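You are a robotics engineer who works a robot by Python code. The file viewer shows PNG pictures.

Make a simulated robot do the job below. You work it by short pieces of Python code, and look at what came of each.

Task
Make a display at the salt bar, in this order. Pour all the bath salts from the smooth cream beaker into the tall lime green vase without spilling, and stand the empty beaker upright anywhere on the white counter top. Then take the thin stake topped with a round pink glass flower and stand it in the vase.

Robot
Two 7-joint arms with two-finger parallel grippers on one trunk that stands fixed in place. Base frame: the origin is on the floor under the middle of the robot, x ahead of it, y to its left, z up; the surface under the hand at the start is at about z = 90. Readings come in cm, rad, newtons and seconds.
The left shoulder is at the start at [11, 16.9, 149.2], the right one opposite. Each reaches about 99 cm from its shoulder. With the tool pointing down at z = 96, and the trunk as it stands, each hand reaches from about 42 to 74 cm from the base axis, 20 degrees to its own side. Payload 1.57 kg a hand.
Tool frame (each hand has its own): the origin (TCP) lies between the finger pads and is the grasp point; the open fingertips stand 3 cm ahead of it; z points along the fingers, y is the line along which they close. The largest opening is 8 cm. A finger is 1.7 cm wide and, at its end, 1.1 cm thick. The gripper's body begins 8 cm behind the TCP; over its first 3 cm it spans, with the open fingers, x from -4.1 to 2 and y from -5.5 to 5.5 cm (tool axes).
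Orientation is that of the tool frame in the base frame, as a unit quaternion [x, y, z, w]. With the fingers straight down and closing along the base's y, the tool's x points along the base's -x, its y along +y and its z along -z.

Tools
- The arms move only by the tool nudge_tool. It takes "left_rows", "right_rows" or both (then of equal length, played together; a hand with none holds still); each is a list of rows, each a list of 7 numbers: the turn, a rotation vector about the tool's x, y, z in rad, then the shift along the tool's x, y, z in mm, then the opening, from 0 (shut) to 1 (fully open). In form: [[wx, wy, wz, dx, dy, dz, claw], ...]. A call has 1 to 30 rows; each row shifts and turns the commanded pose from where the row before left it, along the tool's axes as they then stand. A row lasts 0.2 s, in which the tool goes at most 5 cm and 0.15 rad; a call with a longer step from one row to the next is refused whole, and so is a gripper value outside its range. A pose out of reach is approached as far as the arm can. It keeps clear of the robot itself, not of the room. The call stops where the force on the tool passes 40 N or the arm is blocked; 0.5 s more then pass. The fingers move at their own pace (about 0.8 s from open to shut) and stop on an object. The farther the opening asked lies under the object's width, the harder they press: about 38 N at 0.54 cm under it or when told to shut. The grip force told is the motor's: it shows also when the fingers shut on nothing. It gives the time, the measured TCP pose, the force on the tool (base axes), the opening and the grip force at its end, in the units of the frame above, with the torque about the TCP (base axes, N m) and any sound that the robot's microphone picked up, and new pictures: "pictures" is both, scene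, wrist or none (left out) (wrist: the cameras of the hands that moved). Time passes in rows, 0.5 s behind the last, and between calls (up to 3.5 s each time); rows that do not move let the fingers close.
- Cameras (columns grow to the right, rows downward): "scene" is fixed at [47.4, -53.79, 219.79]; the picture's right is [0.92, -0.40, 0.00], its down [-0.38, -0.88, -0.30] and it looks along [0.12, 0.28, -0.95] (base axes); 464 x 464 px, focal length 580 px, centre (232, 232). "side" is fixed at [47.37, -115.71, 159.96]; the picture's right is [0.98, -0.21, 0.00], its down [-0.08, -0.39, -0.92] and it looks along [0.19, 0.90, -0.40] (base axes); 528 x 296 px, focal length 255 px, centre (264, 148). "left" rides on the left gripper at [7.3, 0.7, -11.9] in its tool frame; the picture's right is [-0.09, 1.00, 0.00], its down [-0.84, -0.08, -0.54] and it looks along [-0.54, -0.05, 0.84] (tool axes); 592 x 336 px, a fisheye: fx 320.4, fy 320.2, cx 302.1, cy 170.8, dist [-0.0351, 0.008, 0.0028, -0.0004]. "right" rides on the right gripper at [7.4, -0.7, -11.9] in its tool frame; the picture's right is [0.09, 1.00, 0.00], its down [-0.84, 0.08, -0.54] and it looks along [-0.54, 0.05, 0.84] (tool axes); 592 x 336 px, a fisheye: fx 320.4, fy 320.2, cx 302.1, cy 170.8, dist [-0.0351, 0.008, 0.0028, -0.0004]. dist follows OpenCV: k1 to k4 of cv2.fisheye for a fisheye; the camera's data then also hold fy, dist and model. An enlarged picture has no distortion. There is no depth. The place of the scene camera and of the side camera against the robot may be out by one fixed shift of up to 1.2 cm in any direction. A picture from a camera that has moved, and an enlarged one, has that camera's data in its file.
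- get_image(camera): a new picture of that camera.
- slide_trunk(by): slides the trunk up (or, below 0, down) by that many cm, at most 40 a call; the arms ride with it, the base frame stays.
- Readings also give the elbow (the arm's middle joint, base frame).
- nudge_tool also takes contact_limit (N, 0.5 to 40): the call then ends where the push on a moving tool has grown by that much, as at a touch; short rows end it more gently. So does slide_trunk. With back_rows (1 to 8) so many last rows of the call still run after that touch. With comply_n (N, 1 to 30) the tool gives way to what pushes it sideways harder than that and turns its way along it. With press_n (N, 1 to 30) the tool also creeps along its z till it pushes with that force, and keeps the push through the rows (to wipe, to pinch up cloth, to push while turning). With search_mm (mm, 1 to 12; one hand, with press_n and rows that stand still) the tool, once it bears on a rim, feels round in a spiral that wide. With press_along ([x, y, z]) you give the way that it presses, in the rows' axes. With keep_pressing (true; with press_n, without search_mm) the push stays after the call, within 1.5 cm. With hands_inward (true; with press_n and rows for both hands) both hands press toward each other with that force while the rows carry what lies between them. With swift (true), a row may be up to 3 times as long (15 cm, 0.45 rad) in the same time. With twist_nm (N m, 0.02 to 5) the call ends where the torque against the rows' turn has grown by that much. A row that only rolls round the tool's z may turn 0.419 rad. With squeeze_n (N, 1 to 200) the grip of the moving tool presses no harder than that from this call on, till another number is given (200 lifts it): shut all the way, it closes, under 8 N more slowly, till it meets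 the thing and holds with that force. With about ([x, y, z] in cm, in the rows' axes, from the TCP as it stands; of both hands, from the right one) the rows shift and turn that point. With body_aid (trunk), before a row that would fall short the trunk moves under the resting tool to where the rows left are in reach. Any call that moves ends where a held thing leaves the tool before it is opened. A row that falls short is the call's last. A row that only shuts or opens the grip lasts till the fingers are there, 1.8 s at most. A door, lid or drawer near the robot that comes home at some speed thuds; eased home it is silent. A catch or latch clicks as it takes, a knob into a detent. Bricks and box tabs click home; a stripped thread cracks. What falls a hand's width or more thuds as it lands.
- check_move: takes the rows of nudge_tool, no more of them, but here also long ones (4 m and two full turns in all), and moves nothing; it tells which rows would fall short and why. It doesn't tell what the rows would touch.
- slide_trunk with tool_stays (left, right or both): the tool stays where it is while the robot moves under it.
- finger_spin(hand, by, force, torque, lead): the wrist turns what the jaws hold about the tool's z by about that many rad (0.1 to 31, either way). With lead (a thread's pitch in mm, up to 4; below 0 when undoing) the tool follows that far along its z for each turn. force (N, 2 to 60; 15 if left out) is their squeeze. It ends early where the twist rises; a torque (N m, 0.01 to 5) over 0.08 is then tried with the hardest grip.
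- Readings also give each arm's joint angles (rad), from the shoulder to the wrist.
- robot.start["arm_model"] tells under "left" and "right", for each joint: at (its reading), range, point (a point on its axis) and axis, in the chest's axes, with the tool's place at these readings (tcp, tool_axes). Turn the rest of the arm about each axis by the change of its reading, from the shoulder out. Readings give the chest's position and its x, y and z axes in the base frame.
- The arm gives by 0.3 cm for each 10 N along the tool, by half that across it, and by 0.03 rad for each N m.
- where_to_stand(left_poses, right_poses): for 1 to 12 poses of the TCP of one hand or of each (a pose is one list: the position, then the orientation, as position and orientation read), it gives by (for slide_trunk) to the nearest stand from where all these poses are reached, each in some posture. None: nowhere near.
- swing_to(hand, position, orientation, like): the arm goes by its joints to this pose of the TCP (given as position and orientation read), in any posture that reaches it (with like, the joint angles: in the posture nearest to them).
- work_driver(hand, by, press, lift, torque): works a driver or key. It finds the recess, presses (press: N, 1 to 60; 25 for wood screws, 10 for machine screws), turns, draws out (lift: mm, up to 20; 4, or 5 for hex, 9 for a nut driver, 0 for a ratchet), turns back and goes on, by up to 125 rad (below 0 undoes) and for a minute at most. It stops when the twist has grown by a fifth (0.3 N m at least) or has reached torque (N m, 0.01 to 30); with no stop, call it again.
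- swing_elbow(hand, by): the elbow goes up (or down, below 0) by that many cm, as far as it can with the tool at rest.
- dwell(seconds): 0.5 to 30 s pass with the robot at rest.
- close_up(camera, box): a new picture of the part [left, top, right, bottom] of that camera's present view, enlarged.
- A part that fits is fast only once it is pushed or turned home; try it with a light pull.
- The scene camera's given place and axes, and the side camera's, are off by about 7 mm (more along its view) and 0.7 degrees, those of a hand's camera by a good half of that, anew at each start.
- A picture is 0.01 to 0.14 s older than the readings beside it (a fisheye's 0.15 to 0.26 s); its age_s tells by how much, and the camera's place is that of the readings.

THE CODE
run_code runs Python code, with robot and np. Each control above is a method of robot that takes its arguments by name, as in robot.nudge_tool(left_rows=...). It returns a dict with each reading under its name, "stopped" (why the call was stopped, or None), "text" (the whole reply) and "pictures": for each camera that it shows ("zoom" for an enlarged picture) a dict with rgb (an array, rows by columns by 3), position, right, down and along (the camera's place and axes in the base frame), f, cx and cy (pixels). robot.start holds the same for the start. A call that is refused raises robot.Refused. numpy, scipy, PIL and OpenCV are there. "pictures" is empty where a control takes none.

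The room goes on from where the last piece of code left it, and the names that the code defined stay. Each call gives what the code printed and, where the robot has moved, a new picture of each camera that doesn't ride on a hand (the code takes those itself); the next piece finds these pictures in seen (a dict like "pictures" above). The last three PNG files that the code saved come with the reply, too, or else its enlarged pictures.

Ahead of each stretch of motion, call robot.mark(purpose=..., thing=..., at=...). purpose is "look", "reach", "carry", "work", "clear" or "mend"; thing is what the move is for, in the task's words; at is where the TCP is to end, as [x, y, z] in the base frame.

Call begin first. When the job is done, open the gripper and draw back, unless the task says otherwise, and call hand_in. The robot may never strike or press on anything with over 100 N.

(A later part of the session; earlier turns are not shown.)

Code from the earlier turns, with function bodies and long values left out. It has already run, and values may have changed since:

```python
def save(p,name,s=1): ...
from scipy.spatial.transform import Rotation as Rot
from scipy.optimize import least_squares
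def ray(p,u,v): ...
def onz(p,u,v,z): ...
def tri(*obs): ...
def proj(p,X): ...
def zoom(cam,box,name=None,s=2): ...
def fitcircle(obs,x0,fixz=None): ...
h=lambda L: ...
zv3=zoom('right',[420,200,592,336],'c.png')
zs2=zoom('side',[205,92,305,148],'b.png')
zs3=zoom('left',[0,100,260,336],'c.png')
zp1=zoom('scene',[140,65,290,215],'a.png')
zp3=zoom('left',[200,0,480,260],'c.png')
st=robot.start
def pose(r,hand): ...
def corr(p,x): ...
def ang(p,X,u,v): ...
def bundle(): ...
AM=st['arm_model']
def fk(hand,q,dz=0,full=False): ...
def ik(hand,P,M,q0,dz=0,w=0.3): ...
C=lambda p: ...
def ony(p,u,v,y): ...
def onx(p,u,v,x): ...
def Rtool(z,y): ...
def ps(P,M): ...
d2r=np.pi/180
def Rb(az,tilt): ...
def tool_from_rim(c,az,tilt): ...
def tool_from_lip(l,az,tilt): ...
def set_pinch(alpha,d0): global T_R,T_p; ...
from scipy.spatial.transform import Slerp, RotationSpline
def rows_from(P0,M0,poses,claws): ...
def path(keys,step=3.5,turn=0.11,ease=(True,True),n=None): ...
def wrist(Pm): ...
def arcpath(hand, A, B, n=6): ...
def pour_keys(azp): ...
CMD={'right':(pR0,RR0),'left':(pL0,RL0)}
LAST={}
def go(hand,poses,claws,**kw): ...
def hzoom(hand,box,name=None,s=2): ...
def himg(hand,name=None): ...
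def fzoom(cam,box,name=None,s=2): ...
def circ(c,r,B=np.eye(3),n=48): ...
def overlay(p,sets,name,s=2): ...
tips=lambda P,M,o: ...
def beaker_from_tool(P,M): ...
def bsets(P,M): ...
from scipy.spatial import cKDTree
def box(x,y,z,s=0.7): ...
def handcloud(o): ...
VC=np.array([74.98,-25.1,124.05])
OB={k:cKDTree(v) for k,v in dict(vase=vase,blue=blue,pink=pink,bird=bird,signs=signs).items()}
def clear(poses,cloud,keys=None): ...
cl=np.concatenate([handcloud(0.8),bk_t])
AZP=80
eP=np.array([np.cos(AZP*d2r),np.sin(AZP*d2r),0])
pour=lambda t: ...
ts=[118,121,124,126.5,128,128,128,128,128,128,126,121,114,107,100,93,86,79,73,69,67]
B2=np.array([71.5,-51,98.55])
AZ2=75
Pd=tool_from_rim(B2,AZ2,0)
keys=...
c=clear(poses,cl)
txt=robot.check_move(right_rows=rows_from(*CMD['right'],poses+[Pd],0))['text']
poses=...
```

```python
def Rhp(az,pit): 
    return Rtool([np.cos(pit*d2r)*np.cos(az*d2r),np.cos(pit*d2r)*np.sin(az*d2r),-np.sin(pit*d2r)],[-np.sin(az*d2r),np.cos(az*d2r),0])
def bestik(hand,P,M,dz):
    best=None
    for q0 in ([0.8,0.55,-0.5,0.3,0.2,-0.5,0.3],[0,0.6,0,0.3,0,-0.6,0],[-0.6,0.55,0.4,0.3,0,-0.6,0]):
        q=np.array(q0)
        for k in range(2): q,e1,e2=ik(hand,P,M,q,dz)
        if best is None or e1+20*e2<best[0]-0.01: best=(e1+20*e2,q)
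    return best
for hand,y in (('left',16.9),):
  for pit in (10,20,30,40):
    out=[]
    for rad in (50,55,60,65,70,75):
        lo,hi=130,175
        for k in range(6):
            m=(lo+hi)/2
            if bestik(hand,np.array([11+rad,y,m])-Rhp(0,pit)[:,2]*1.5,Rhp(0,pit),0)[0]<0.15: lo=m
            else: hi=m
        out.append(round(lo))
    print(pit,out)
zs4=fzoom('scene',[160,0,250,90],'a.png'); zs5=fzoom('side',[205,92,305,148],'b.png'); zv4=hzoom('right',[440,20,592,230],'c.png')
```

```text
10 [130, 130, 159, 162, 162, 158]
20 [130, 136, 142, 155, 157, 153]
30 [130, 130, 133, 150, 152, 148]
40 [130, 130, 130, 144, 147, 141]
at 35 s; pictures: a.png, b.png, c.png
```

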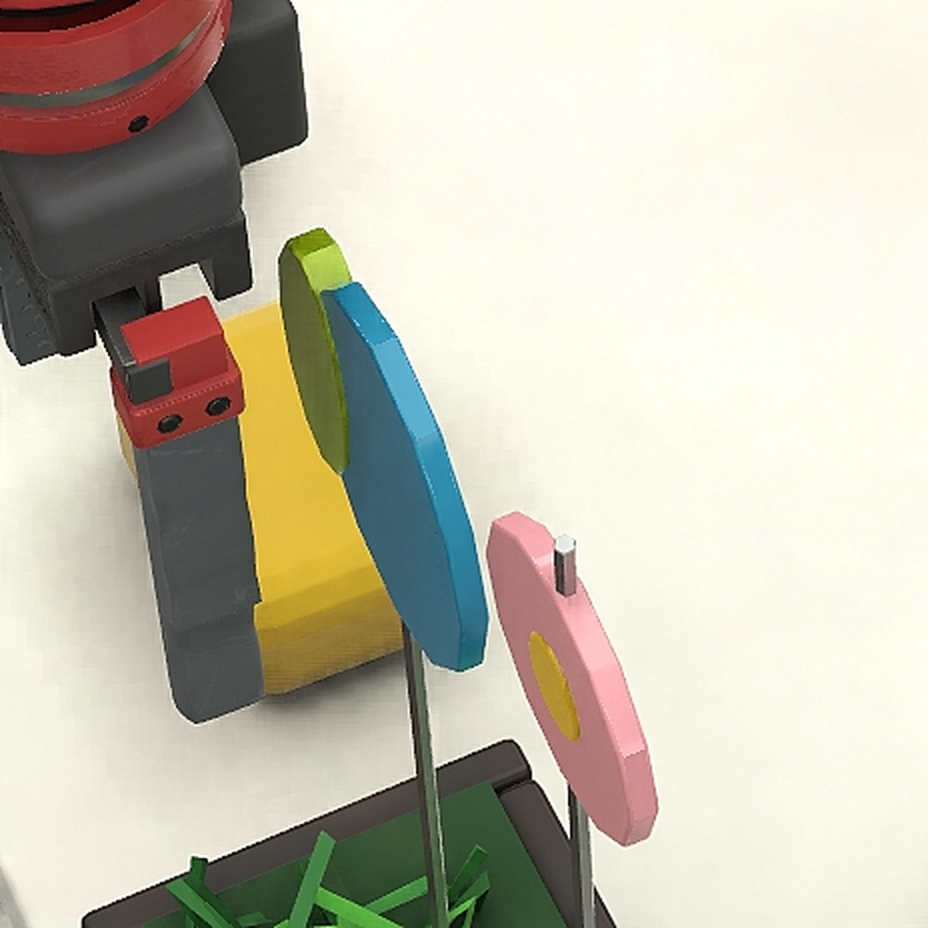

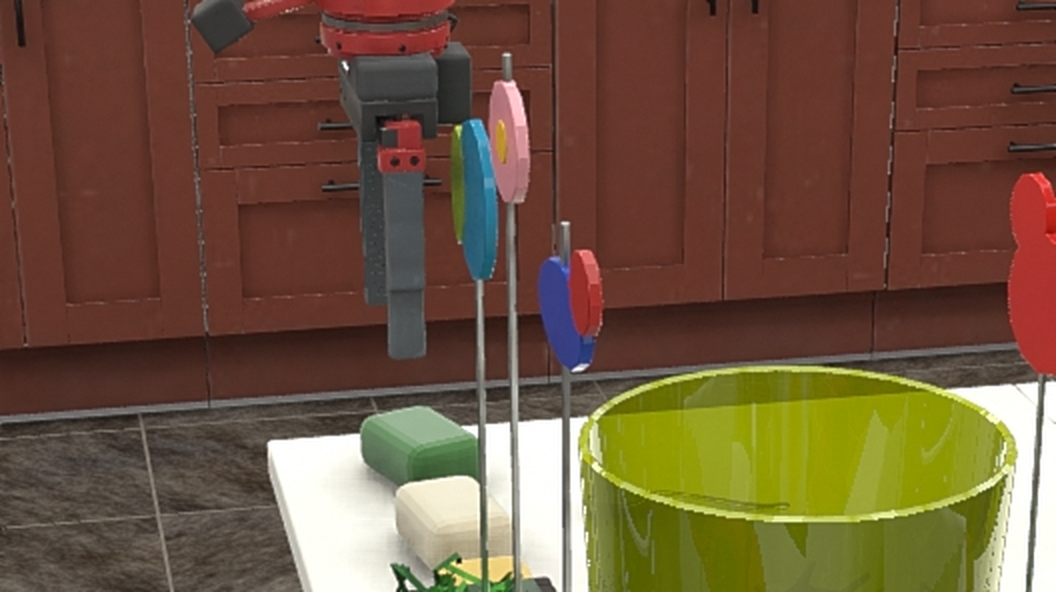

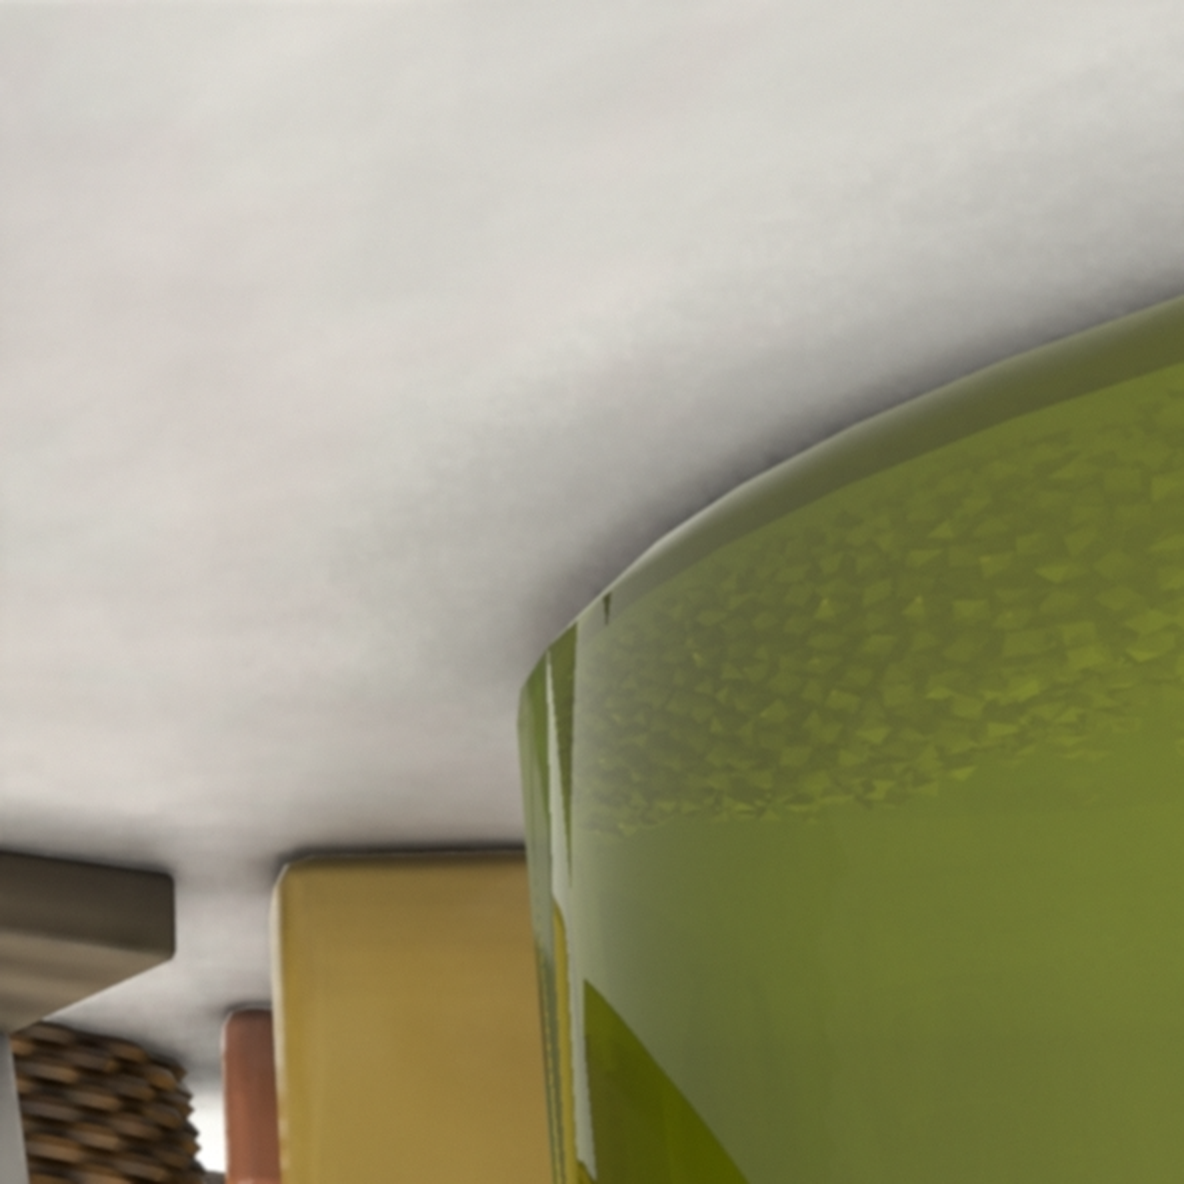

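```python
def plane(p,a,b):
    q=C(p); o,d1=ray(q,a[0]/2,a[1]/2); _,d2=ray(q,b[0]/2,b[1]/2); n=np.cross(d1,d2); n/=np.linalg.norm(n); return n,n@o
def lineat(pl,z):
    A=np.array([n[:2] for n,c in pl]); b=np.array([c-n[2]*z for n,c in pl]); x=np.linalg.lstsq(A,b,rcond=None)[0]; return np.array([*x,z]),A@x-b
PLp=[plane(zp1,(471,80),(490,440)),plane(zs2,(511,210),(518,590)),plane(zv3,(975,600),(1183,775)),plane(zs3,(280,897),(940,250))]
PLb=[plane(zp1,(375,5),(397,250)),plane(zs2,(479,285),(485,590)),plane(zv3,(1130,603),(1183,648))]
PLd=[plane(zp1,(620,430),(612,665)),plane(zs2,(566,375),(567,590)),plane(zv3,(735,557),(1183,990)),plane(zs3,(95,682),(715,282))]
for n,pl in (('pink',PLp),('bird',PLb),('blue',PLd)): print(n,lineat(pl,102),lineat(pl,122))
xb=lineat(PLb,122)[0][0]
print('bird outline',np.array([onx(C(zs4),u/2,v/2,xb-0.33) for u,v in [(322,292),(374,345),(420,442),(450,545),(462,630),(457,670),(428,662),(402,620),(342,475),(291,240),(279,262),(283,335),(305,415),(328,465)]]))
xd=lineat(PLd,122)[0][0]
print('blue outline',np.array([onx(C(zp1),u/2,v/2,xd-0.33) for u,v in [(558,262),(562,300),(585,375),(660,482),(694,493),(696,460),(680,405),(650,380)]]))
qL=np.array(st['left_joint angles'])
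for dz in (0,8):
  for pit in (35,42):
    for az in (-35,-15,0,15):
        M=Rhp(az,pit); print(dz,pit,az,[round(float(bestik('left',np.array([68.9,1.4,z])-M[:,2]*b,M,dz)[0]),1) for z,b in ((124,8),(124,1.5),(130,1.5),(136,1.5),(142,1.5))])
```

```text
pink (array([ 69.103,   1.642, 102.   ]), array([0.048, 0.032, 0.069, 0.02 ])) (array([ 68.97 ,   1.391, 122.   ]), array([-0.016,  0.   , -0.014, -0.002]))
bird (array([ 69.072,  10.561, 102.   ]), array([ 0.124, -0.066,  0.06 ])) (array([ 67.844,   5.278, 122.   ]), array([-0.404,  0.215, -0.194]))
blue (array([ 69.565,  -8.375, 102.   ]), array([ 0.019, -0.07 , -0.031, -0.028])) (array([ 69.399,  -8.619, 122.   ]), array([0.071, 0.031, 0.086, 0.025]))
bird outline [[ 67.514   9.043 131.058]
 [ 67.514   6.428 132.835]
 [ 67.514   4.422 132.71 ]
 [ 67.514   3.277 131.303]
 [ 67.514   2.979 129.214]
 [ 67.514   3.405 127.419]
 [ 67.514   4.971 125.513]
 [ 67.514   6.249 125.081]
 [ 67.514   8.968 125.915]
 [ 67.514  10.53  130.674]
 [ 67.514  11.396 129.027]
 [ 67.514  11.657 126.638]
 [ 67.514  10.843 125.308]
 [ 67.514   9.754 125.201]]
blue outline [[ 69.069  -4.821 124.278]
 [ 69.069  -5.118 122.488]
 [ 69.069  -6.871 120.758]
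 [ 69.069 -12.305 123.541]
 [ 69.069 -14.457 126.835]
 [ 69.069 -14.422 128.833]
 [ 69.069 -13.245 130.026]
 [ 69.069 -11.321 128.145]]
0 35 -35 [0.0, 0.0, 0.0, 4.6, 0.7]
0 35 -15 [12.5, 0.0, 0.3, 4.5, 0.9]
0 35 0 [10.4, 1.1, 3.7, 2.5, 0.0]
0 35 15 [5.7, 1.7, 1.3, 0.0, 0.0]
0 42 -35 [8.8, 0.0, 4.5, 2.0, 0.4]
0 42 -15 [9.2, 0.0, 4.6, 1.8, 1.5]
0 42 0 [6.9, 2.6, 2.8, 0.1, 0.0]
0 42 15 [3.8, 1.6, 0.2, 0.0, 0.0]
8 35 -35 [0.0, 0.0, 0.0, 0.0, 0.0]
8 35 -15 [0.0, 0.0, 0.0, 0.0, 2.0]
8 35 0 [3.1, 0.0, 0.1, 2.9, 3.4]
8 35 15 [0.0, 0.0, 1.2, 1.7, 0.0]
8 42 -35 [0.0, 0.0, 0.0, 0.0, 2.9]
8 42 -15 [0.0, 0.0, 0.0, 1.6, 2.9]
8 42 0 [4.2, 0.0, 1.5, 3.8, 1.1]
8 42 15 [2.7, 0.0, 1.6, 0.9, 0.0]
at 35 s; pictures: none, as the robot has not moved
```

```python
print('green bottom',tri((C(zp3),70,535),(C(zs2),230,121.5)))
print('bird edge',[onx(C(zs3),u/2,v/2,68.3) for u,v in [(622,880),(628,995),(690,735),(770,635),(870,570)]])
P,M=CMD['right']
robot.mark(purpose='clear',thing='empty beaker',at=list(map(float,P+[0,0,8])))
r=robot.nudge_tool(right_rows=[[0,0,0,0,0,0,0.25],[0,0,0,0,0,0,0.42]])
print(r['text'])
if r['right_opening']>3:
    r=robot.slide_trunk(by=8); print(r['text'])
    for hnd in ('left','right'): LAST[hnd]=r; CMD[hnd]=pose(r,hnd)
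    L1=himg('left','a.png'); zs5=fzoom('side',[195,80,315,150],'b.png'); zf2=fzoom('side',[235,175,385,275],'c.png')
```

```text
green bottom (array([ 68.333,  12.721, 121.067]), [0.10699766753835206, 0.10699766753837593])
bird edge [array([ 68.3  ,   7.215, 126.194]), array([ 68.3  ,   8.297, 127.455]), array([ 68.3  ,   6.704, 124.127]), array([ 68.3  ,   6.882, 122.257]), array([ 68.3  ,   8.044, 120.827])]
time: 36.4
left_position: [65.44, 16.98, 118.65]
left_orientation: [0.0, 1.0, 0.001, -0.001]
left_contact_force: [0.6, 0.4, -0.2]
left_mean force: [-0.07, -0.25, 0.16]
left_moment: [-0.01, -0.02, -0.01]
left_opening: 7.99
left_grip_force: 0.1
left_joint angles: [0.888, 0.607, -0.567, 0.082, 0.246, -0.665, 0.339]
left_elbow: [46.76, 23.17, 141.64]
right_position: [72.08, -46.92, 97.93]
right_orientation: [0.105, 0.932, -0.094, 0.333]
right_contact_force: [-0.5, -1.0, -0.6]
right_mean force: [0.0, 0.3, 0.0]
right_moment: [-0.02, -0.02, -0.02]
right_opening: 3.39
right_grip_force: 0.0
right_joint angles: [1.058, 0.25, -0.419, 0.211, -0.478, -0.351, -0.326]
right_elbow: [39.94, -31.04, 116.15]
right joints allow a turn about the tool's z of: [3.316, -5.934]
trunk travel left (down, up): [-80.6, 8.4]
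chest position: [0.36, 0.01, 140.63]
chest axes: [[1.0, 0.0, -0.0031], [0.0, 1.0, 0.0003], [0.0031, -0.0003, 1.0]]
time: 38.0
left_position: [65.48, 16.89, 126.37]
left_orientation: [0.0, 1.0, 0.001, -0.002]
left_contact_force: [0.1, 0.8, 0.4]
left_moment: [-0.04, 0.03, 0.01]
left_opening: 7.99
left_grip_force: 0.1
left_joint angles: [0.887, 0.611, -0.565, 0.08, 0.257, -0.663, 0.339]
left_elbow: [46.76, 23.26, 149.48]
right_position: [71.97, -46.92, 105.87]
right_orientation: [0.106, 0.932, -0.094, 0.333]
right_contact_force: [-1.3, 0.4, 0.9]
right_moment: [-0.01, 0.01, -0.01]
right_opening: 3.39
right_grip_force: 0.1
right_joint angles: [1.045, 0.25, -0.412, 0.216, -0.469, -0.356, -0.332]
right_elbow: [39.59, -31.26, 124.18]
trunk travel left (down, up): [-88.6, 0.4]
chest position: [0.46, -0.06, 148.36]
chest axes: [[1.0, 0.0, -0.0034], [0.0, 1.0, 0.0004], [0.0034, -0.0004, 1.0]]
at 38 s; pictures: scene, side, a.png, b.png, c.png
```

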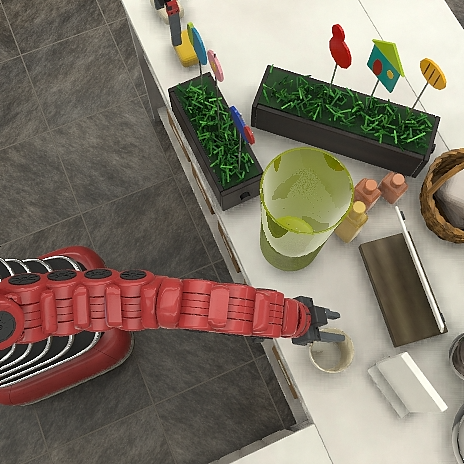

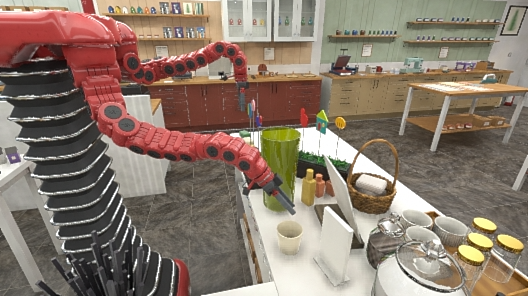

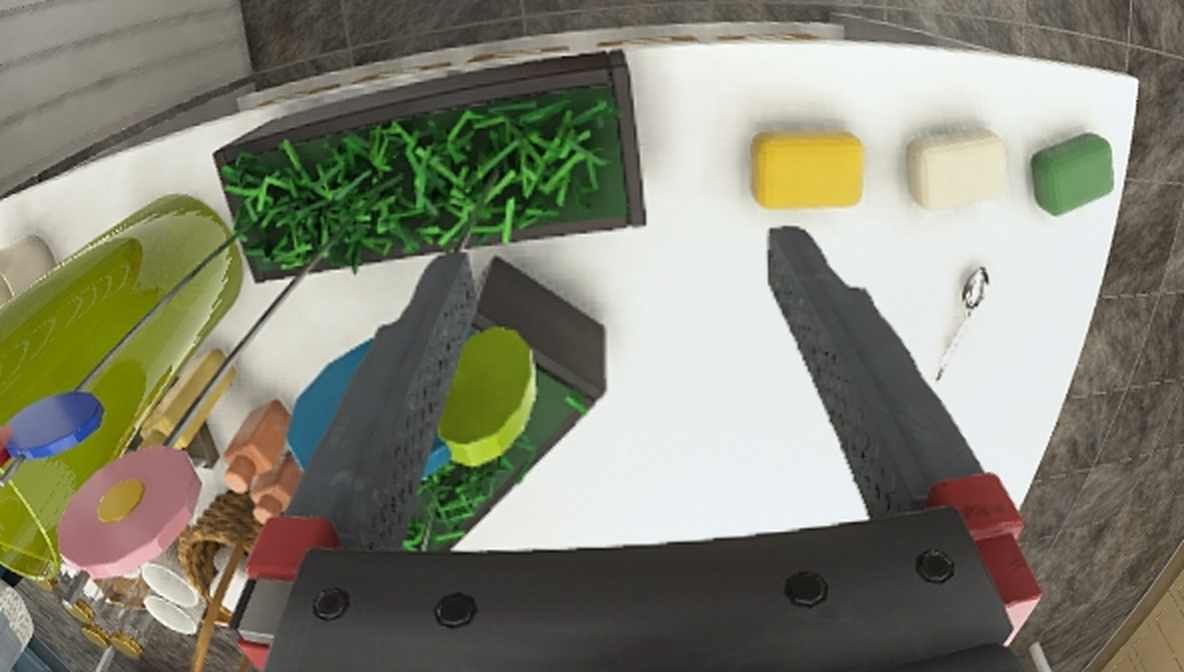

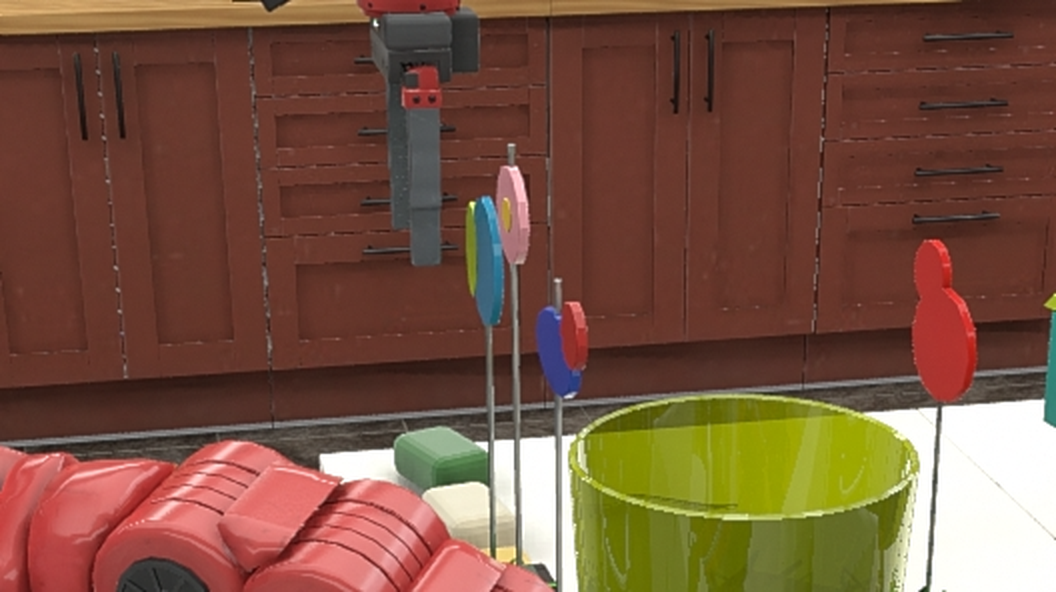

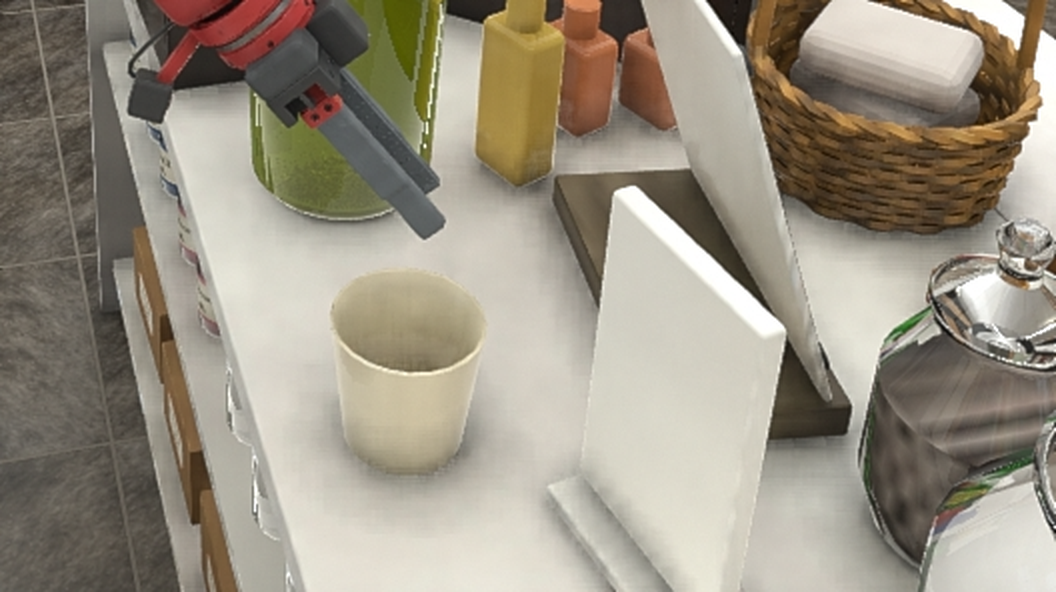

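```python
def disc(c,r,t=0.35):
    B=box((-t,t),(-r,r),(-r,r),0.25); return B[np.hypot(B[:,1],B[:,2])<=r]+c
OB['bird']=cKDTree(np.concatenate([disc([68.6,10.9,124.3],4.3),disc([68.3,13.3,124.3],3.2),box((68.5,68.9),(11,11.6),(100,121),0.3)]))
OB['blue']=cKDTree(np.concatenate([disc([69.4,-8.6,123.3],3.8),disc([69.6,-11.5,125.3],2.8),box((69.2,69.6),(-8.9,-8.4),(100,128.3),0.3)]))
OB['pink']=cKDTree(disc([68.9,1.35,129.2],3.2))
OB['planter']=cKDTree(box((63.2,75),(-11.5,18.6),(98,102)))
SG=np.array([68.96,1.38,123.7]); GO=1.5
def stake_plan(az,pit,Lg=33,lean=17):
    M0=Rhp(az,pit); g=lambda p,M:(np.array(p,float)-M[:,2]*GO,M)
    Gs=g(SG,M0); pre=(Gs[0]-M0[:,2]*7,M0)
    u=np.array([np.cos(-33*d2r),np.sin(-33*d2r),0])
    def bytip(tip,a,l):
        M=Rhp(a,pit-l); ax=M@M0.T@[0,0,1]; return g(np.array(tip)+ax*Lg,M)
    K=[g(SG+[0,0,4],M0),g(SG+[0,0,8],M0),g(SG+[0,0,12],M0),bytip([76,1,112],az,5),bytip([82,-1,122],az,12),bytip([82,-12,127],-27,lean),bytip([VC[0],VC[1],127],-33,lean),bytip([VC[0],VC[1],115],-33,13),bytip([VC[0],VC[1],103],-33,7),bytip([VC[0],VC[1],91],-33,3)]
    return pre,Gs,K
for pit in (36,40):
  for az in (-15,-25,-32):
    pre,Gs,K=stake_plan(az,pit)
    ap=path([CMD['left'],pre],n=8,ease=(False,False))
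    print(pit,az,clear(ap,handcloud(5),['bird','pink']),clear([Gs],handcloud(2.4),['bird','pink','blue']),robot.check_move(left_rows=rows_from(*CMD['left'],ap+[Gs]+K,0.3))['text'])
```

```text
36 -15 {'bird': 1.5, 'pink': 2.8} {'bird': 2.0, 'pink': 0.8, 'blue': 3.5} left hand would fall short: row 1, 2, 3, 4, 5, 6, 7, 8, 9, 10, 11, 12, 13, 14, 15, 16, 17, 18, 19 (row 1: joint 3, 6 at its end (1 is at the shoulder); short by 0.7 cm and 0.035 rad; another posture of the arm reaches the last pose; with body_aid the robot looks for a place from which the rows are in reach)
36 -25 {'bird': 0.9, 'pink': 2.3} {'bird': 1.6, 'pink': 0.8, 'blue': 3.4} left hand would fall short: row 1, 2, 3, 4, 5, 6, 7, 8, 9, 10, 11, 12, 13, 14, 15, 16, 17, 18, 19 (row 1: joint 3, 6 at its end (1 is at the shoulder); short by 0.5 cm and 0.035 rad; another posture of the arm reaches the last pose; with body_aid the robot looks for a place from which the rows are in reach)
36 -32 {'bird': 0.5, 'pink': 2.1} {'bird': 1.3, 'pink': 0.7, 'blue': 3.3} left hand would fall short: row 1, 2, 3, 4, 5, 6, 7, 8, 9, 10, 11, 12, 13, 14, 15, 16, 17, 18, 19 (row 1: joint 3, 6 at its end (1 is at the shoulder); short by 0.5 cm and 0.035 rad; another posture of the arm reaches the last pose; with body_aid the robot looks for a place from which the rows are in reach)
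40 -15 {'bird': 1.3, 'pink': 2.5} {'bird': 2.0, 'pink': 0.7, 'blue': 3.5} left hand would fall short: row 1, 2, 3, 4, 5, 6, 7, 8, 9, 10, 11, 12, 13, 14, 15, 16, 17, 18, 19 (row 1: joint 3, 6 at its end (1 is at the shoulder); short by 0.6 cm and 0.035 rad; another posture of the arm reaches the last pose; with body_aid the robot looks for a place from which the rows are in reach)
40 -25 {'bird': 0.8, 'pink': 2.0} {'bird': 1.6, 'pink': 0.6, 'blue': 3.4} left hand would fall short: row 1, 2, 3, 4, 5, 6, 7, 8, 9, 10, 11, 12, 13, 14, 15, 16, 17, 18, 19 (row 1: joint 3, 6 at its end (1 is at the shoulder); short by 0.4 cm and 0.035 rad; another posture of the arm reaches the last pose; with body_aid the robot looks for a place from which the rows are in reach)
40 -32 {'bird': 0.4, 'pink': 1.8} {'bird': 1.4, 'pink': 0.5, 'blue': 3.3} left hand would fall short: row 1, 2, 3, 4, 5, 6, 7, 8, 9, 10, 11, 12, 13, 14, 15, 16, 17, 18, 19 (row 1: joint 3, 6 at its end (1 is at the shoulder); short by 0.4 cm and 0.035 rad; another posture of the arm reaches the last pose; with body_aid the robot looks for a place from which the rows are in reach)
at 38 s; pictures: scene, side
```

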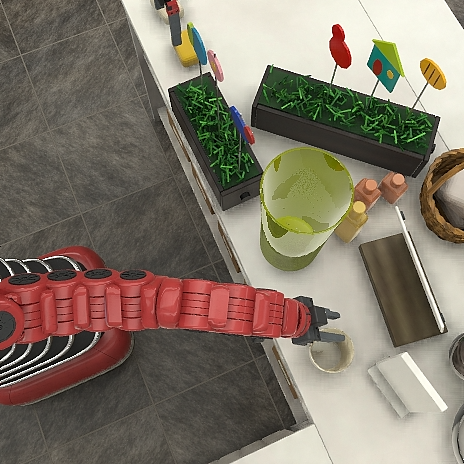

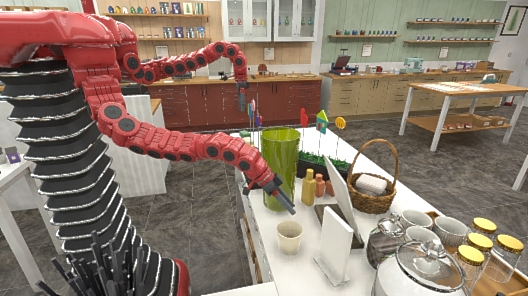

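```python
DZ=148.36-140.73
qL=np.array(LAST['left']['left_joint angles']); rg=np.array(AM['left']['range']); SC=np.array([1,3,2,4,1,3,1.])
def ikm(hand,P,M,q0,dz=DZ):
    def res(q):
        p,R=fk(hand,q,dz); m=np.minimum(q-rg[:,0],rg[:,1]-q)*SC
        return np.concatenate([3*(p-P),60*Rot.from_matrix(R@M.T).as_rotvec(),0.05*SC*(q-q0),np.maximum(0,0.3-m)])
    s=least_squares(res,q0,max_nfev=40); q=s.x; m=np.minimum(q-rg[:,0],rg[:,1]-q)*SC
    return q,np.linalg.norm(s.fun[:6])/3,m.min(),m.argmin()+1
for pit in (25,32,40):
  for az in (-25,-10,5,20):
    M=Rhp(az,pit); hz=np.array([np.cos(az*d2r),np.sin(az*d2r),0]); q=np.array([0.6,0.3,-0.5,0.45,0,-0.55,0]); out=[]
    for off in (-hz*5,[0,0,0],[0,0,6],[0,0,11]):
        q,e,m,j=ikm('left',SG+off-M[:,2]*GO,M,q); out.append('%.2f/j%d/e%.1f'%(m,j,e))
    print(pit,az,out,q)
```

```text
25 -25 ['-0.03/j4/e0.0', '0.27/j4/e0.0', '0.24/j4/e0.0', '0.25/j6/e0.0'] [-0.271  0.349  0.498  0.576  1.194 -0.596  0.593]
25 -10 ['-0.15/j4/e0.0', '0.13/j4/e0.0', '0.11/j4/e0.0', '0.11/j6/e0.0'] [-0.029  0.343 -0.557  0.605 -1.082 -0.643 -0.805]
25 5 ['0.07/j4/e0.0', '0.30/j4/e0.0', '0.28/j4/e0.0', '0.30/j6/e0.0'] [-0.204  0.352 -0.479  0.565 -1.259 -0.581 -0.509]
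25 20 ['0.46/j4/e0.0', '0.55/j6/e0.0', '0.44/j6/e0.0', '0.34/j6/e0.0'] [-0.358  0.358 -0.362  0.496 -1.389 -0.566 -0.09 ]
32 -25 ['0.06/j4/e0.0', '0.32/j3/e0.0', '0.24/j6/e0.0', '0.15/j6/e0.0'] [-0.337  0.37   0.522  0.536  1.246 -0.63   0.499]
32 -10 ['0.02/j4/e0.0', '0.20/j6/e0.0', '0.09/j6/e0.0', '0.01/j6/e0.0'] [-0.534  0.354  0.577  0.549  0.993 -0.678  0.687]
32 5 ['0.14/j4/e0.0', '0.31/j3/e0.0', '0.28/j6/e0.0', '0.18/j6/e0.0'] [-0.14   0.374 -0.509  0.531 -1.323 -0.619 -0.439]
32 20 ['0.39/j6/e0.0', '0.40/j6/e0.0', '0.30/j6/e0.0', '0.27/j6/e0.0'] [-0.206  0.376 -0.483  0.456 -1.485 -0.59  -0.026]
40 -25 ['0.20/j3/e0.0', '0.24/j6/e0.0', '0.13/j6/e0.0', '0.03/j6/e0.0'] [-0.44   0.391  0.55   0.483  1.229 -0.672  0.359]
40 -10 ['0.06/j6/e0.0', '0.13/j6/e0.0', '0.02/j6/e0.0', '-0.07/j6/e0.0'] [-0.621  0.377  0.598  0.494  0.986 -0.704  0.542]
40 5 ['0.24/j6/e0.0', '0.26/j6/e0.0', '0.14/j6/e0.0', '0.04/j6/e0.0'] [-0.052  0.395 -0.538  0.488 -1.333 -0.668 -0.336]
40 20 ['0.30/j6/e0.0', '0.30/j6/e0.0', '0.21/j6/e0.0', '0.09/j6/e0.0'] [-0.115  0.4   -0.51   0.426 -1.446 -0.65   0.034]
at 38 s; pictures: none, as the robot has not moved
```

```python
corn=np.array([[-.9,5,3],[-.9,-5,3],[-4.1,2,-8],[-4.1,-2,-8]])
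def optpath(q0,q1,n=8,xmax=66.0):
    Q0=np.linspace(q0,q1,n+1)
    def res(x):
        Q=np.vstack([q0,x.reshape(-1,7),q1]); out=[(np.diff(Q,axis=0)*SC).ravel()]; Ps=[];Ms=[]
        for i,q in enumerate(Q):
            p,R=fk('left',q,DZ); Ps.append(p); Ms.append(R)
            if 0<i<n:
                m=np.minimum(q-rg[:,0],rg[:,1]-q)*SC; out.append(3*np.maximum(0,min(0.3,0.06+0.08*i)-m))
                out.append([max(0,(p+R@[-.9,0,3])[0]-(xmax-min(i,2)*0.7)),max(0,118-p[2])])
        out.append(0.12*np.diff(Ps,axis=0).ravel()); out.append(2*np.diff(Ms,axis=0).ravel())
        return np.concatenate(out)
    s=least_squares(res,Q0[1:-1].ravel(),max_nfev=15); return np.vstack([q0,s.x.reshape(-1,7),q1])
def stake_plan(az,pit,Lg=33,lean=12):
    M0=Rhp(az,pit); g=lambda p,M:(np.array(p,float)-M[:,2]*GO,M)
    hz=np.array([np.cos(az*d2r),np.sin(az*d2r),0])
    Gs=g(SG,M0); pre=(Gs[0]-hz*5,M0)
    def bytip(tip,a,l):
        M=Rhp(a,pit-l); ax=M@M0.T@[0,0,1]; return g(np.array(tip)+ax*Lg,M)
    A=lambda s: az+(-33-az)*s
    K=[g(SG+[0,0,4],M0),g(SG+[0,0,8],M0),g(SG+[0,0,12],M0),bytip([77,2,111],A(.15),5),bytip([84,0,121],A(.4),10),bytip([83,-11,127],A(.7),lean),bytip([VC[0],VC[1],127],-33,lean),bytip([VC[0],VC[1],115],-33,11),bytip([VC[0],VC[1],103],-33,7),bytip([VC[0],VC[1],91],-33,3)]
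    return pre,Gs,K
PL={}
for az,pit,q0 in ((20,35,[-0.2,0.376,-0.483,0.456,-1.485,-0.59,-0.026]),(10,35,[-0.2,0.376,-0.483,0.456,-1.485,-0.59,-0.026]),(-30,35,[-0.337,0.37,0.522,0.536,1.246,-0.63,0.499])):
    pre,Gs,K=stake_plan(az,pit); q1=ikm('left',*pre,np.array(q0))[0]; Q=optpath(qL,q1)
    e0=CMD['left'][0]-fk('left',qL,DZ)[0]
    ap=[(fk('left',q,DZ)[0]+e0*(1-i/8),fk('left',q,DZ)[1]) for i,q in enumerate(Q)][1:-1]+[pre]
    PL[az]=(ap,Gs,K)
    for q,a in zip(Q[1:],ap): print(q,a[0],a[1][:,2])
    print(az,robot.check_move(left_rows=rows_from(*CMD['left'],ap+[Gs]+K,0.3))['text'])
```

```text
[ 0.669  0.605 -0.57   0.042  0.099 -0.636  0.557] [ 64.625  10.019 123.385] [-0.002  0.144 -0.99 ]
[ 0.42   0.576 -0.552  0.018 -0.128 -0.618  0.777] [ 63.754   3.601 120.478] [ 0.052  0.29  -0.956]
[ 0.188  0.488 -0.548  0.051 -0.571 -0.65   0.929] [ 63.45   -2.318 117.72 ] [ 0.18   0.452 -0.874]
[-0.092  0.33  -0.532  0.216 -1.363 -0.676  0.662] [ 62.908  -5.693 117.735] [ 0.383  0.521 -0.763]
[-0.286  0.276 -0.49   0.331 -1.625 -0.606  0.423] [ 61.753  -4.658 119.265] [ 0.557  0.494 -0.668]
[-0.358  0.274 -0.462  0.396 -1.624 -0.581  0.283] [ 61.54   -3.62  121.188] [ 0.63   0.439 -0.641]
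[-0.366  0.276 -0.462  0.452 -1.583 -0.558  0.149] [ 62.002  -2.315 122.866] [ 0.696  0.364 -0.619]
[-0.336  0.277 -0.474  0.504 -1.499 -0.533 -0.003] [ 63.107  -0.75  124.56 ] [ 0.77   0.28  -0.574]
20 left hand would fall short: row 5, 6, 7, 8, 9, 10, 11, 12, 13, 14, 15, 16, 17, 18, 19 (row 5: joint 2, 3 at its end (1 is at the shoulder); short by 1.6 cm and 0.14 rad; another posture of the arm reaches the last pose; with body_aid the robot looks for a place from which the rows are in reach)
[ 0.698  0.605 -0.572  0.055  0.169 -0.64   0.514] [ 64.613   8.991 124.073] [-0.001  0.071 -0.998]
[ 0.481  0.577 -0.564  0.045 -0.008 -0.627  0.68 ] [ 63.769   1.634 121.543] [ 0.042  0.158 -0.987]
[ 0.249  0.464 -0.578  0.105 -0.536 -0.67   0.706] [ 63.494  -4.821 118.135] [ 0.163  0.3   -0.94 ]
[-0.125  0.312 -0.538  0.291 -1.361 -0.663  0.309] [ 62.688  -7.237 118.152] [ 0.423  0.361 -0.831]
[-0.387  0.279 -0.495  0.421 -1.63  -0.603  0.009] [ 59.039  -5.84  121.254] [ 0.608  0.356 -0.71 ]
[-0.428  0.281 -0.467  0.481 -1.581 -0.581 -0.116] [ 59.51   -4.458 122.718] [ 0.686  0.287 -0.669]
[-0.381  0.279 -0.462  0.527 -1.465 -0.564 -0.228] [ 61.432  -2.386 123.511] [ 0.75   0.21  -0.628]
[-0.305  0.275 -0.48   0.573 -1.355 -0.554 -0.385] [ 62.826   0.298 124.56 ] [ 0.807  0.142 -0.574]
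10 left hand would fall short: row 4, 5, 6, 7, 8, 9, 10, 11, 12, 13, 14, 15, 16, 17, 18, 19 (row 4: joint 2, 3 at its end (1 is at the shoulder); short by 0.8 cm and 0.105 rad; another posture of the arm reaches the last pose; with body_aid the robot looks for a place from which the rows are in reach)
[ 1.144  0.608 -0.578  0.109  0.642 -0.646  0.161] [ 64.409  18.132 130.142] [ 0.077 -0.354 -0.932]
[ 1.283  0.576 -0.558  0.124  0.925 -0.634 -0.02 ] [ 63.524  19.061 134.576] [ 0.142 -0.641 -0.754]
[ 1.266  0.489 -0.502  0.177  1.071 -0.659 -0.117] [ 63.501  19.551 138.33 ] [ 0.18  -0.837 -0.516]
[ 0.816  0.355 -0.133  0.373  1.531 -0.685  0.072] [ 63.183  18.661 137.059] [ 0.326 -0.899 -0.294]
[ 0.588  0.323  0.094  0.45   1.724 -0.617  0.13 ] [ 62.147  16.022 134.06 ] [ 0.452 -0.838 -0.306]
[ 0.417  0.315  0.229  0.513  1.715 -0.584  0.245] [ 61.776  12.807 131.007] [ 0.531 -0.741 -0.412]
[ 0.185  0.307  0.361  0.57   1.594 -0.565  0.408] [ 62.339   8.825 127.736] [ 0.614 -0.599 -0.514]
[-0.151  0.275  0.501  0.601  1.32  -0.566  0.553] [ 63.566   4.494 124.56 ] [ 0.709 -0.41  -0.574]
-30 left hand would fall short: row 5, 6, 7, 8, 9, 10, 11, 12, 13 (row 5: joint 3, 6 at its end (1 is at the shoulder); short by 2.9 cm and 0.122 rad; another posture of the arm reaches the last pose; with body_aid the robot looks for a place from which the rows are in reach)
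at 38 s; pictures: scene, side
```

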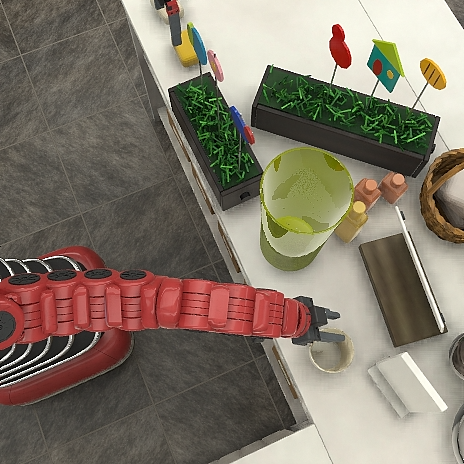

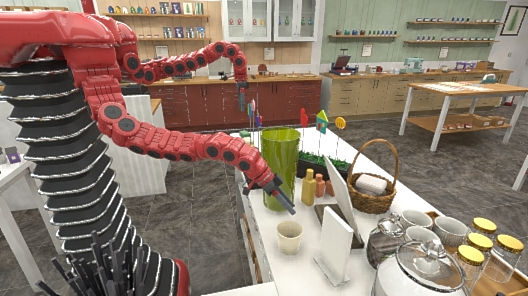

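```python
import re,time,itertools
def short(hand,poses):
    t=robot.check_move(**{hand+'_rows':rows_from(*CMD[hand],poses,0.3)})['text']
    if t.startswith('every'): return [],t
    return [int(x) for x in re.search(r'row ([\d, ]+)\(',t).group(1).replace(' ','').split(',')],t
t0=time.time()
for az,pit in ((20,33),(10,33),(-25,33)):
    pre,Gs,K=stake_plan(az,pit)
    sl=Slerp([0,1],Rot.from_matrix([CMD['left'][1],pre[1]]))
    for vz in (122,117,112):
      for vx in (62.5,):
        via=(np.array([vx,(16.9+pre[0][1])/2,vz]),sl(0.5).as_matrix())
        ap=path([CMD['left'],via,pre],n=10,ease=(False,False))
        s,t=short('left',ap+[Gs]+K); print(az,pit,vx,vz,s,t[t.find('('):][:90],round(time.time()-t0,1))
```

```text
20 33 62.5 122 [1, 2, 3, 4, 5, 6, 7, 8, 9, 10, 11, 12, 13, 14, 15, 16, 17, 18, 19, 20, 21] (row 1: joint 3, 6 at its end (1 is at the shoulder); short by 1.2 cm and 0.052 rad; anoth 1.0
20 33 62.5 117 [1, 2, 3, 4, 5, 6, 7, 8, 9, 10, 11, 12, 13, 14, 15, 16, 17, 18, 19, 20, 21] (row 1: joint 3, 6 at its end (1 is at the shoulder); short by 1.9 cm and 0.052 rad; anoth 1.9
20 33 62.5 112 [1, 2, 3, 4, 5, 6, 7, 8, 9, 10, 11, 12, 13, 14, 15, 16, 17, 18, 19, 20, 21] (row 1: joint 3, 6 at its end (1 is at the shoulder); short by 2.7 cm and 0.052 rad; anoth 2.9
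10 33 62.5 122 [1, 2, 3, 4, 5, 6, 7, 8, 9, 10, 11, 12, 13, 14, 15, 16, 17, 18, 19, 20, 21] (row 1: joint 3, 6 at its end (1 is at the shoulder); short by 1.1 cm and 0.052 rad; anoth 3.8
10 33 62.5 117 [1, 2, 3, 4, 5, 6, 7, 8, 9, 10, 11, 12, 13, 14, 15, 16, 17, 18, 19, 20, 21] (row 1: joint 3, 6 at its end (1 is at the shoulder); short by 1.9 cm and 0.052 rad; anoth 4.8
10 33 62.5 112 [1, 2, 3, 4, 5, 6, 7, 8, 9, 10, 11, 12, 13, 14, 15, 16, 17, 18, 19, 20, 21] (row 1: joint 3, 6 at its end (1 is at the shoulder); short by 2.7 cm and 0.052 rad; anoth 5.8
-25 33 62.5 122 [1, 2, 3, 4, 5, 6, 7, 8, 9, 10, 11, 12, 13, 14, 15, 16, 17, 18, 19, 20, 21] (row 1: joint 3, 6 at its end (1 is at the shoulder); short by 1.0 cm and 0.052 rad; anoth 6.9
-25 33 62.5 117 [1, 2, 3, 4, 5, 6, 7, 8, 9, 10, 11, 12, 13, 14, 15, 16, 17, 18, 19, 20, 21] (row 1: joint 3, 6 at its end (1 is at the shoulder); short by 1.8 cm and 0.052 rad; anoth 7.9
-25 33 62.5 112 [1, 2, 3, 4, 5, 6, 7, 8, 9, 10, 11, 12, 13, 14, 15, 16, 17, 18, 19, 20, 21] (row 1: joint 3, 6 at its end (1 is at the shoulder); short by 2.7 cm and 0.07 rad; anothe 8.9
at 38 s; pictures: scene, side
```

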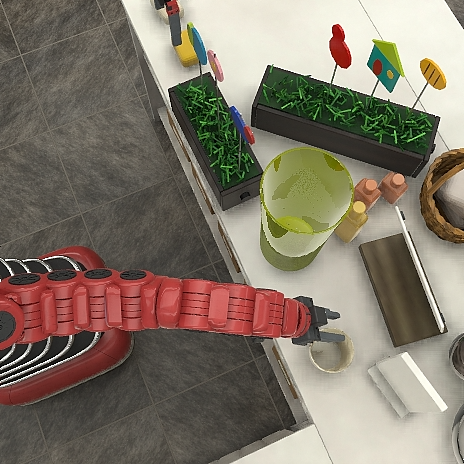

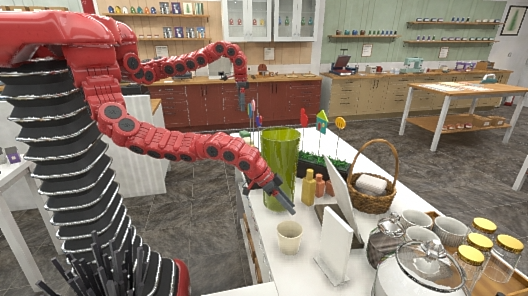

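```python
def optpath(q0,q1,n=10,xmax=66.0):
    Q0=np.linspace(q0,q1,n+1)
    def res(x):
        Q=np.vstack([q0,x.reshape(-1,7),q1]); out=[(np.diff(Q,axis=0)*SC).ravel()]; Ps=[];Ms=[]
        for i,q in enumerate(Q):
            p,R=fk('left',q,DZ); Ps.append(p); Ms.append(R)
            if 0<i<n:
                m=np.minimum(q-rg[:,0],rg[:,1]-q)*SC; out.append(5*np.maximum(0,min(0.25,0.06+0.05*i)-m))
                out.append([max(0,(p+R@[-.9,0,3])[0]-(xmax-min(i,2)*0.4)),max(0,116-p[2]),30*max(0,min(0.3,0.08+0.035*i)-q[3])])
        out.append(0.12*np.diff(Ps,axis=0).ravel()); out.append(2*np.diff(Ms,axis=0).ravel()); out.append(0.2*np.diff(Ps,2,axis=0).ravel())
        return np.concatenate(out)
    s=least_squares(res,Q0[1:-1].ravel(),max_nfev=40); return np.vstack([q0,s.x.reshape(-1,7),q1])
t0=time.time()
for az,pit,q0 in ((30,33,[-0.2,0.376,-0.483,0.456,-1.485,-0.59,-0.026]),):
    pre,Gs,K=stake_plan(az,pit); q1=ikm('left',*pre,np.array(q0))[0]; Q=optpath(qL,q1)
    e0=CMD['left'][0]-fk('left',qL,DZ)[0]
    ap=[(fk('left',q,DZ)[0]+e0*(1-i/10),fk('left',q,DZ)[1]) for i,q in enumerate(Q)][1:-1]+[pre]
    PL[az]=(ap,Gs,K)
    for q,a in zip(Q[1:],ap): print(q,a[0],a[1][:,2])
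    print(az,short('left',ap+[Gs]+K),time.time()-t0)
```

```text
[ 0.877  0.52  -0.599  0.104 -0.059 -0.682  0.393] [ 65.16   18.208 120.921] [-0.047  0.059 -0.997]
[ 0.762  0.434 -0.605  0.132 -0.506 -0.712  0.405] [ 64.974  19.015 116.994] [-0.089  0.232 -0.969]
[ 0.503  0.326 -0.601  0.185 -1.261 -0.712  0.308] [ 64.552  18.772 115.742] [-0.021  0.555 -0.832]
[ 0.186  0.254 -0.524  0.32  -1.625 -0.627  0.088] [ 63.789  17.291 115.731] [ 0.206  0.643 -0.738]
[ 0.073  0.247 -0.507  0.362 -1.65  -0.603  0.091] [ 63.399  14.824 116.5  ] [ 0.308  0.626 -0.717]
[-0.012  0.252 -0.503  0.384 -1.654 -0.596  0.128] [ 63.224  11.789 117.775] [ 0.384  0.591 -0.71 ]
[-0.101  0.257 -0.502  0.404 -1.666 -0.584  0.176] [ 62.965   8.504 119.311] [ 0.469  0.554 -0.688]
[-0.211  0.266 -0.477  0.422 -1.653 -0.576  0.228] [ 62.784   5.088 121.025] [ 0.555  0.516 -0.652]
[-0.315  0.276 -0.444  0.433 -1.622 -0.567  0.294] [ 62.845   1.672 122.747] [ 0.639  0.474 -0.607]
[-0.405  0.285 -0.404  0.439 -1.562 -0.552  0.37 ] [ 63.54   -1.749 124.517] [ 0.726  0.419 -0.545]
30 ([4, 5, 6, 7, 8, 9, 10, 11, 12, 13, 14, 15, 16, 17, 18, 19, 20, 21], 'left hand would fall short: row 4, 5, 6, 7, 8, 9, 10, 11, 12, 13, 14, 15, 16, 17, 18, 19, 20, 21 (row 4: joint 2, 3 at its end (1 is at the shoulder); short by 1.0 cm and 0.157 rad; another posture of the arm reaches the last pose; with body_aid the robot looks for a place from which the rows are in reach)') 2.584937572479248
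at 38 s; pictures: scene, side
```

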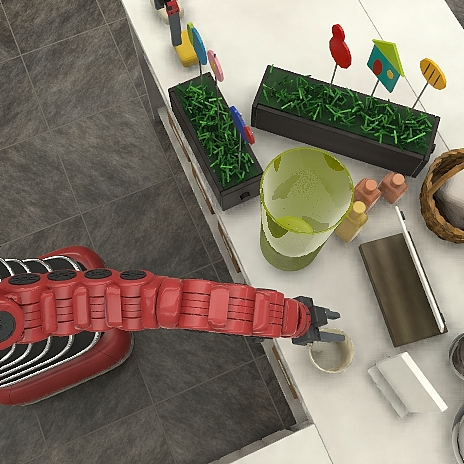

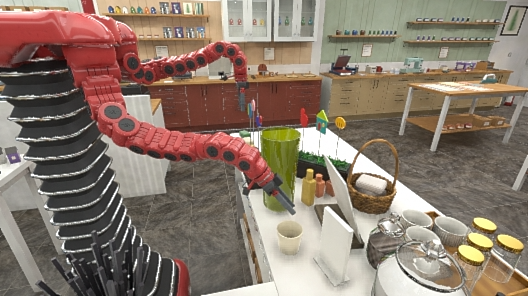

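```python
qR=np.array(LAST['right']['right_joint angles']); print(fk('right',qR,DZ)[0],CMD['right'][0])
def stake_planR(az,pit,azv,Lg=33,lean=8):
    M0=Rhp(az,pit); g=lambda p,M:(np.array(p,float)-M[:,2]*GO,M)
    hz=np.array([np.cos(az*d2r),np.sin(az*d2r),0])
    Gs=g(SG,M0); pre=(Gs[0]-hz*5,M0)
    def bytip(tip,a,l):
        M=Rhp(a,pit-l); ax=M@M0.T@[0,0,1]; return g(np.array(tip)+ax*Lg,M)
    A=lambda s: az+(azv-az)*s
    K=[g(SG+[0,0,4],M0),g(SG+[0,0,8],M0),g(SG+[0,0,12],M0),bytip([77,2,111],A(.15),4),bytip([82,0,121],A(.4),7),bytip([82,-11,126.5],A(.7),lean),bytip([VC[0]+3,VC[1],126],azv,lean),bytip([VC[0]+3,VC[1],115],azv,7),bytip([VC[0]+2,VC[1],103],azv,4),bytip([VC[0],VC[1],91],azv,0),bytip([VC[0],VC[1],91],azv,-10)]
    return pre,Gs,K
for pit in (33,):
  for az,azv in ((-25,-15),(-15,-10),(0,-7),(15,-7),(30,0),(45,10)):
    pre,Gs,K=stake_planR(az,pit,azv)
    sl=Slerp([0,1],Rot.from_matrix([CMD['right'][1],pre[1]]))
    keys=[CMD['right'],(np.array([63,-41,110.]),sl(0.3).as_matrix()),(np.array([60.5,-25,116.]),sl(0.6).as_matrix()),pre]
    ap=path(keys,n=14,ease=(False,False))
    s,t=short('right',ap+[Gs]+K); print(az,pit,s,t[t.find('('):][:120])
```

```text
[ 71.383 -45.641 101.814] [ 71.97 -46.92 105.87]
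-25 33 [19] (row 19: the arm would meet the other arm; short by 1.0 cm and 0.0 rad; another posture of the arm reaches the last pose
-15 33 [] h
0 33 [8, 9, 10, 11, 12] (row 8: joint 3, 4 at its end (1 is at the shoulder); short by 1.0 cm and 0.0 rad; another posture of the arm reaches th
15 33 [9, 10, 11, 12, 13, 14] (row 9: joint 3, 4 at its end (1 is at the shoulder); short by 0.6 cm and 0.0 rad; another posture of the arm reaches th
30 33 [] h
45 33 [] h
at 38 s; pictures: scene, side
```

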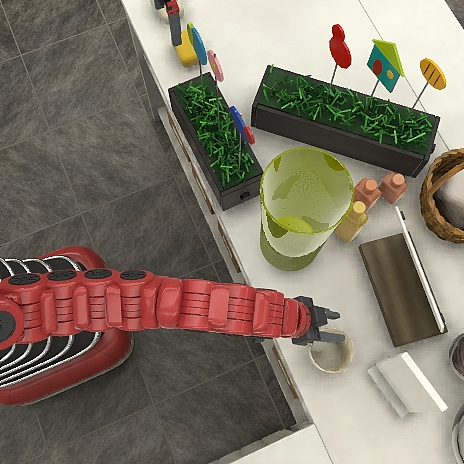

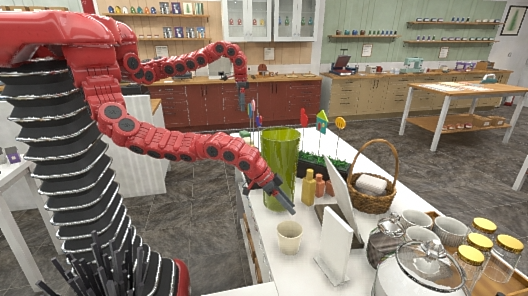

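```python
for pit,az,azv,lean in ((38,32,5,10),(42,32,5,12),(38,38,10,10)):
    pre,Gs,K=stake_planR(az,pit,azv,lean=lean)
    sl=Slerp([0,1],Rot.from_matrix([CMD['right'][1],pre[1]]))
    keys=[CMD['right'],(np.array([63,-41,110.]),sl(0.3).as_matrix()),(np.array([60.0,-25,116.]),sl(0.6).as_matrix()),(np.array([61,-10,122.]),sl(0.9).as_matrix()),pre]
    ap=path(keys,n=16,ease=(False,False))
    s,t=short('right',ap+[Gs]+K); print(az,pit,s,t[t.find('('):][:120]); print(clear(path(keys,n=50),handcloud(3.4)),clear(path([pre,Gs],n=8),handcloud(2.2)),clear(K[:3],handcloud(0.4)))
```

```text
32 38 [] h
{'vase': 3.6, 'blue': 2.1, 'pink': 3.7, 'bird': 5.8, 'signs': 9.6, 'planter': 14.6} {'vase': 13.7, 'blue': 2.5, 'pink': 0.6, 'bird': 2.6, 'signs': 36.0, 'planter': 20.1} {'vase': 15.3, 'blue': 5.0, 'pink': 0.1, 'bird': 3.9, 'signs': 37.3, 'planter': 24.1}
32 42 [] h
{'vase': 3.7, 'blue': 2.1, 'pink': 3.7, 'bird': 5.9, 'signs': 9.6, 'planter': 14.5} {'vase': 13.8, 'blue': 2.5, 'pink': 0.4, 'bird': 2.6, 'signs': 36.0, 'planter': 20.0} {'vase': 15.6, 'blue': 5.1, 'pink': 0.1, 'bird': 3.9, 'signs': 37.5, 'planter': 24.0}
38 38 [] h
{'vase': 3.5, 'blue': 1.8, 'pink': 3.6, 'bird': 6.2, 'signs': 9.6, 'planter': 14.6} {'vase': 12.6, 'blue': 2.2, 'pink': 0.5, 'bird': 2.6, 'signs': 35.1, 'planter': 20.1} {'vase': 14.5, 'blue': 4.9, 'pink': 0.0, 'bird': 3.9, 'signs': 36.4, 'planter': 24.1}
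at 38 s; pictures: scene, side
```

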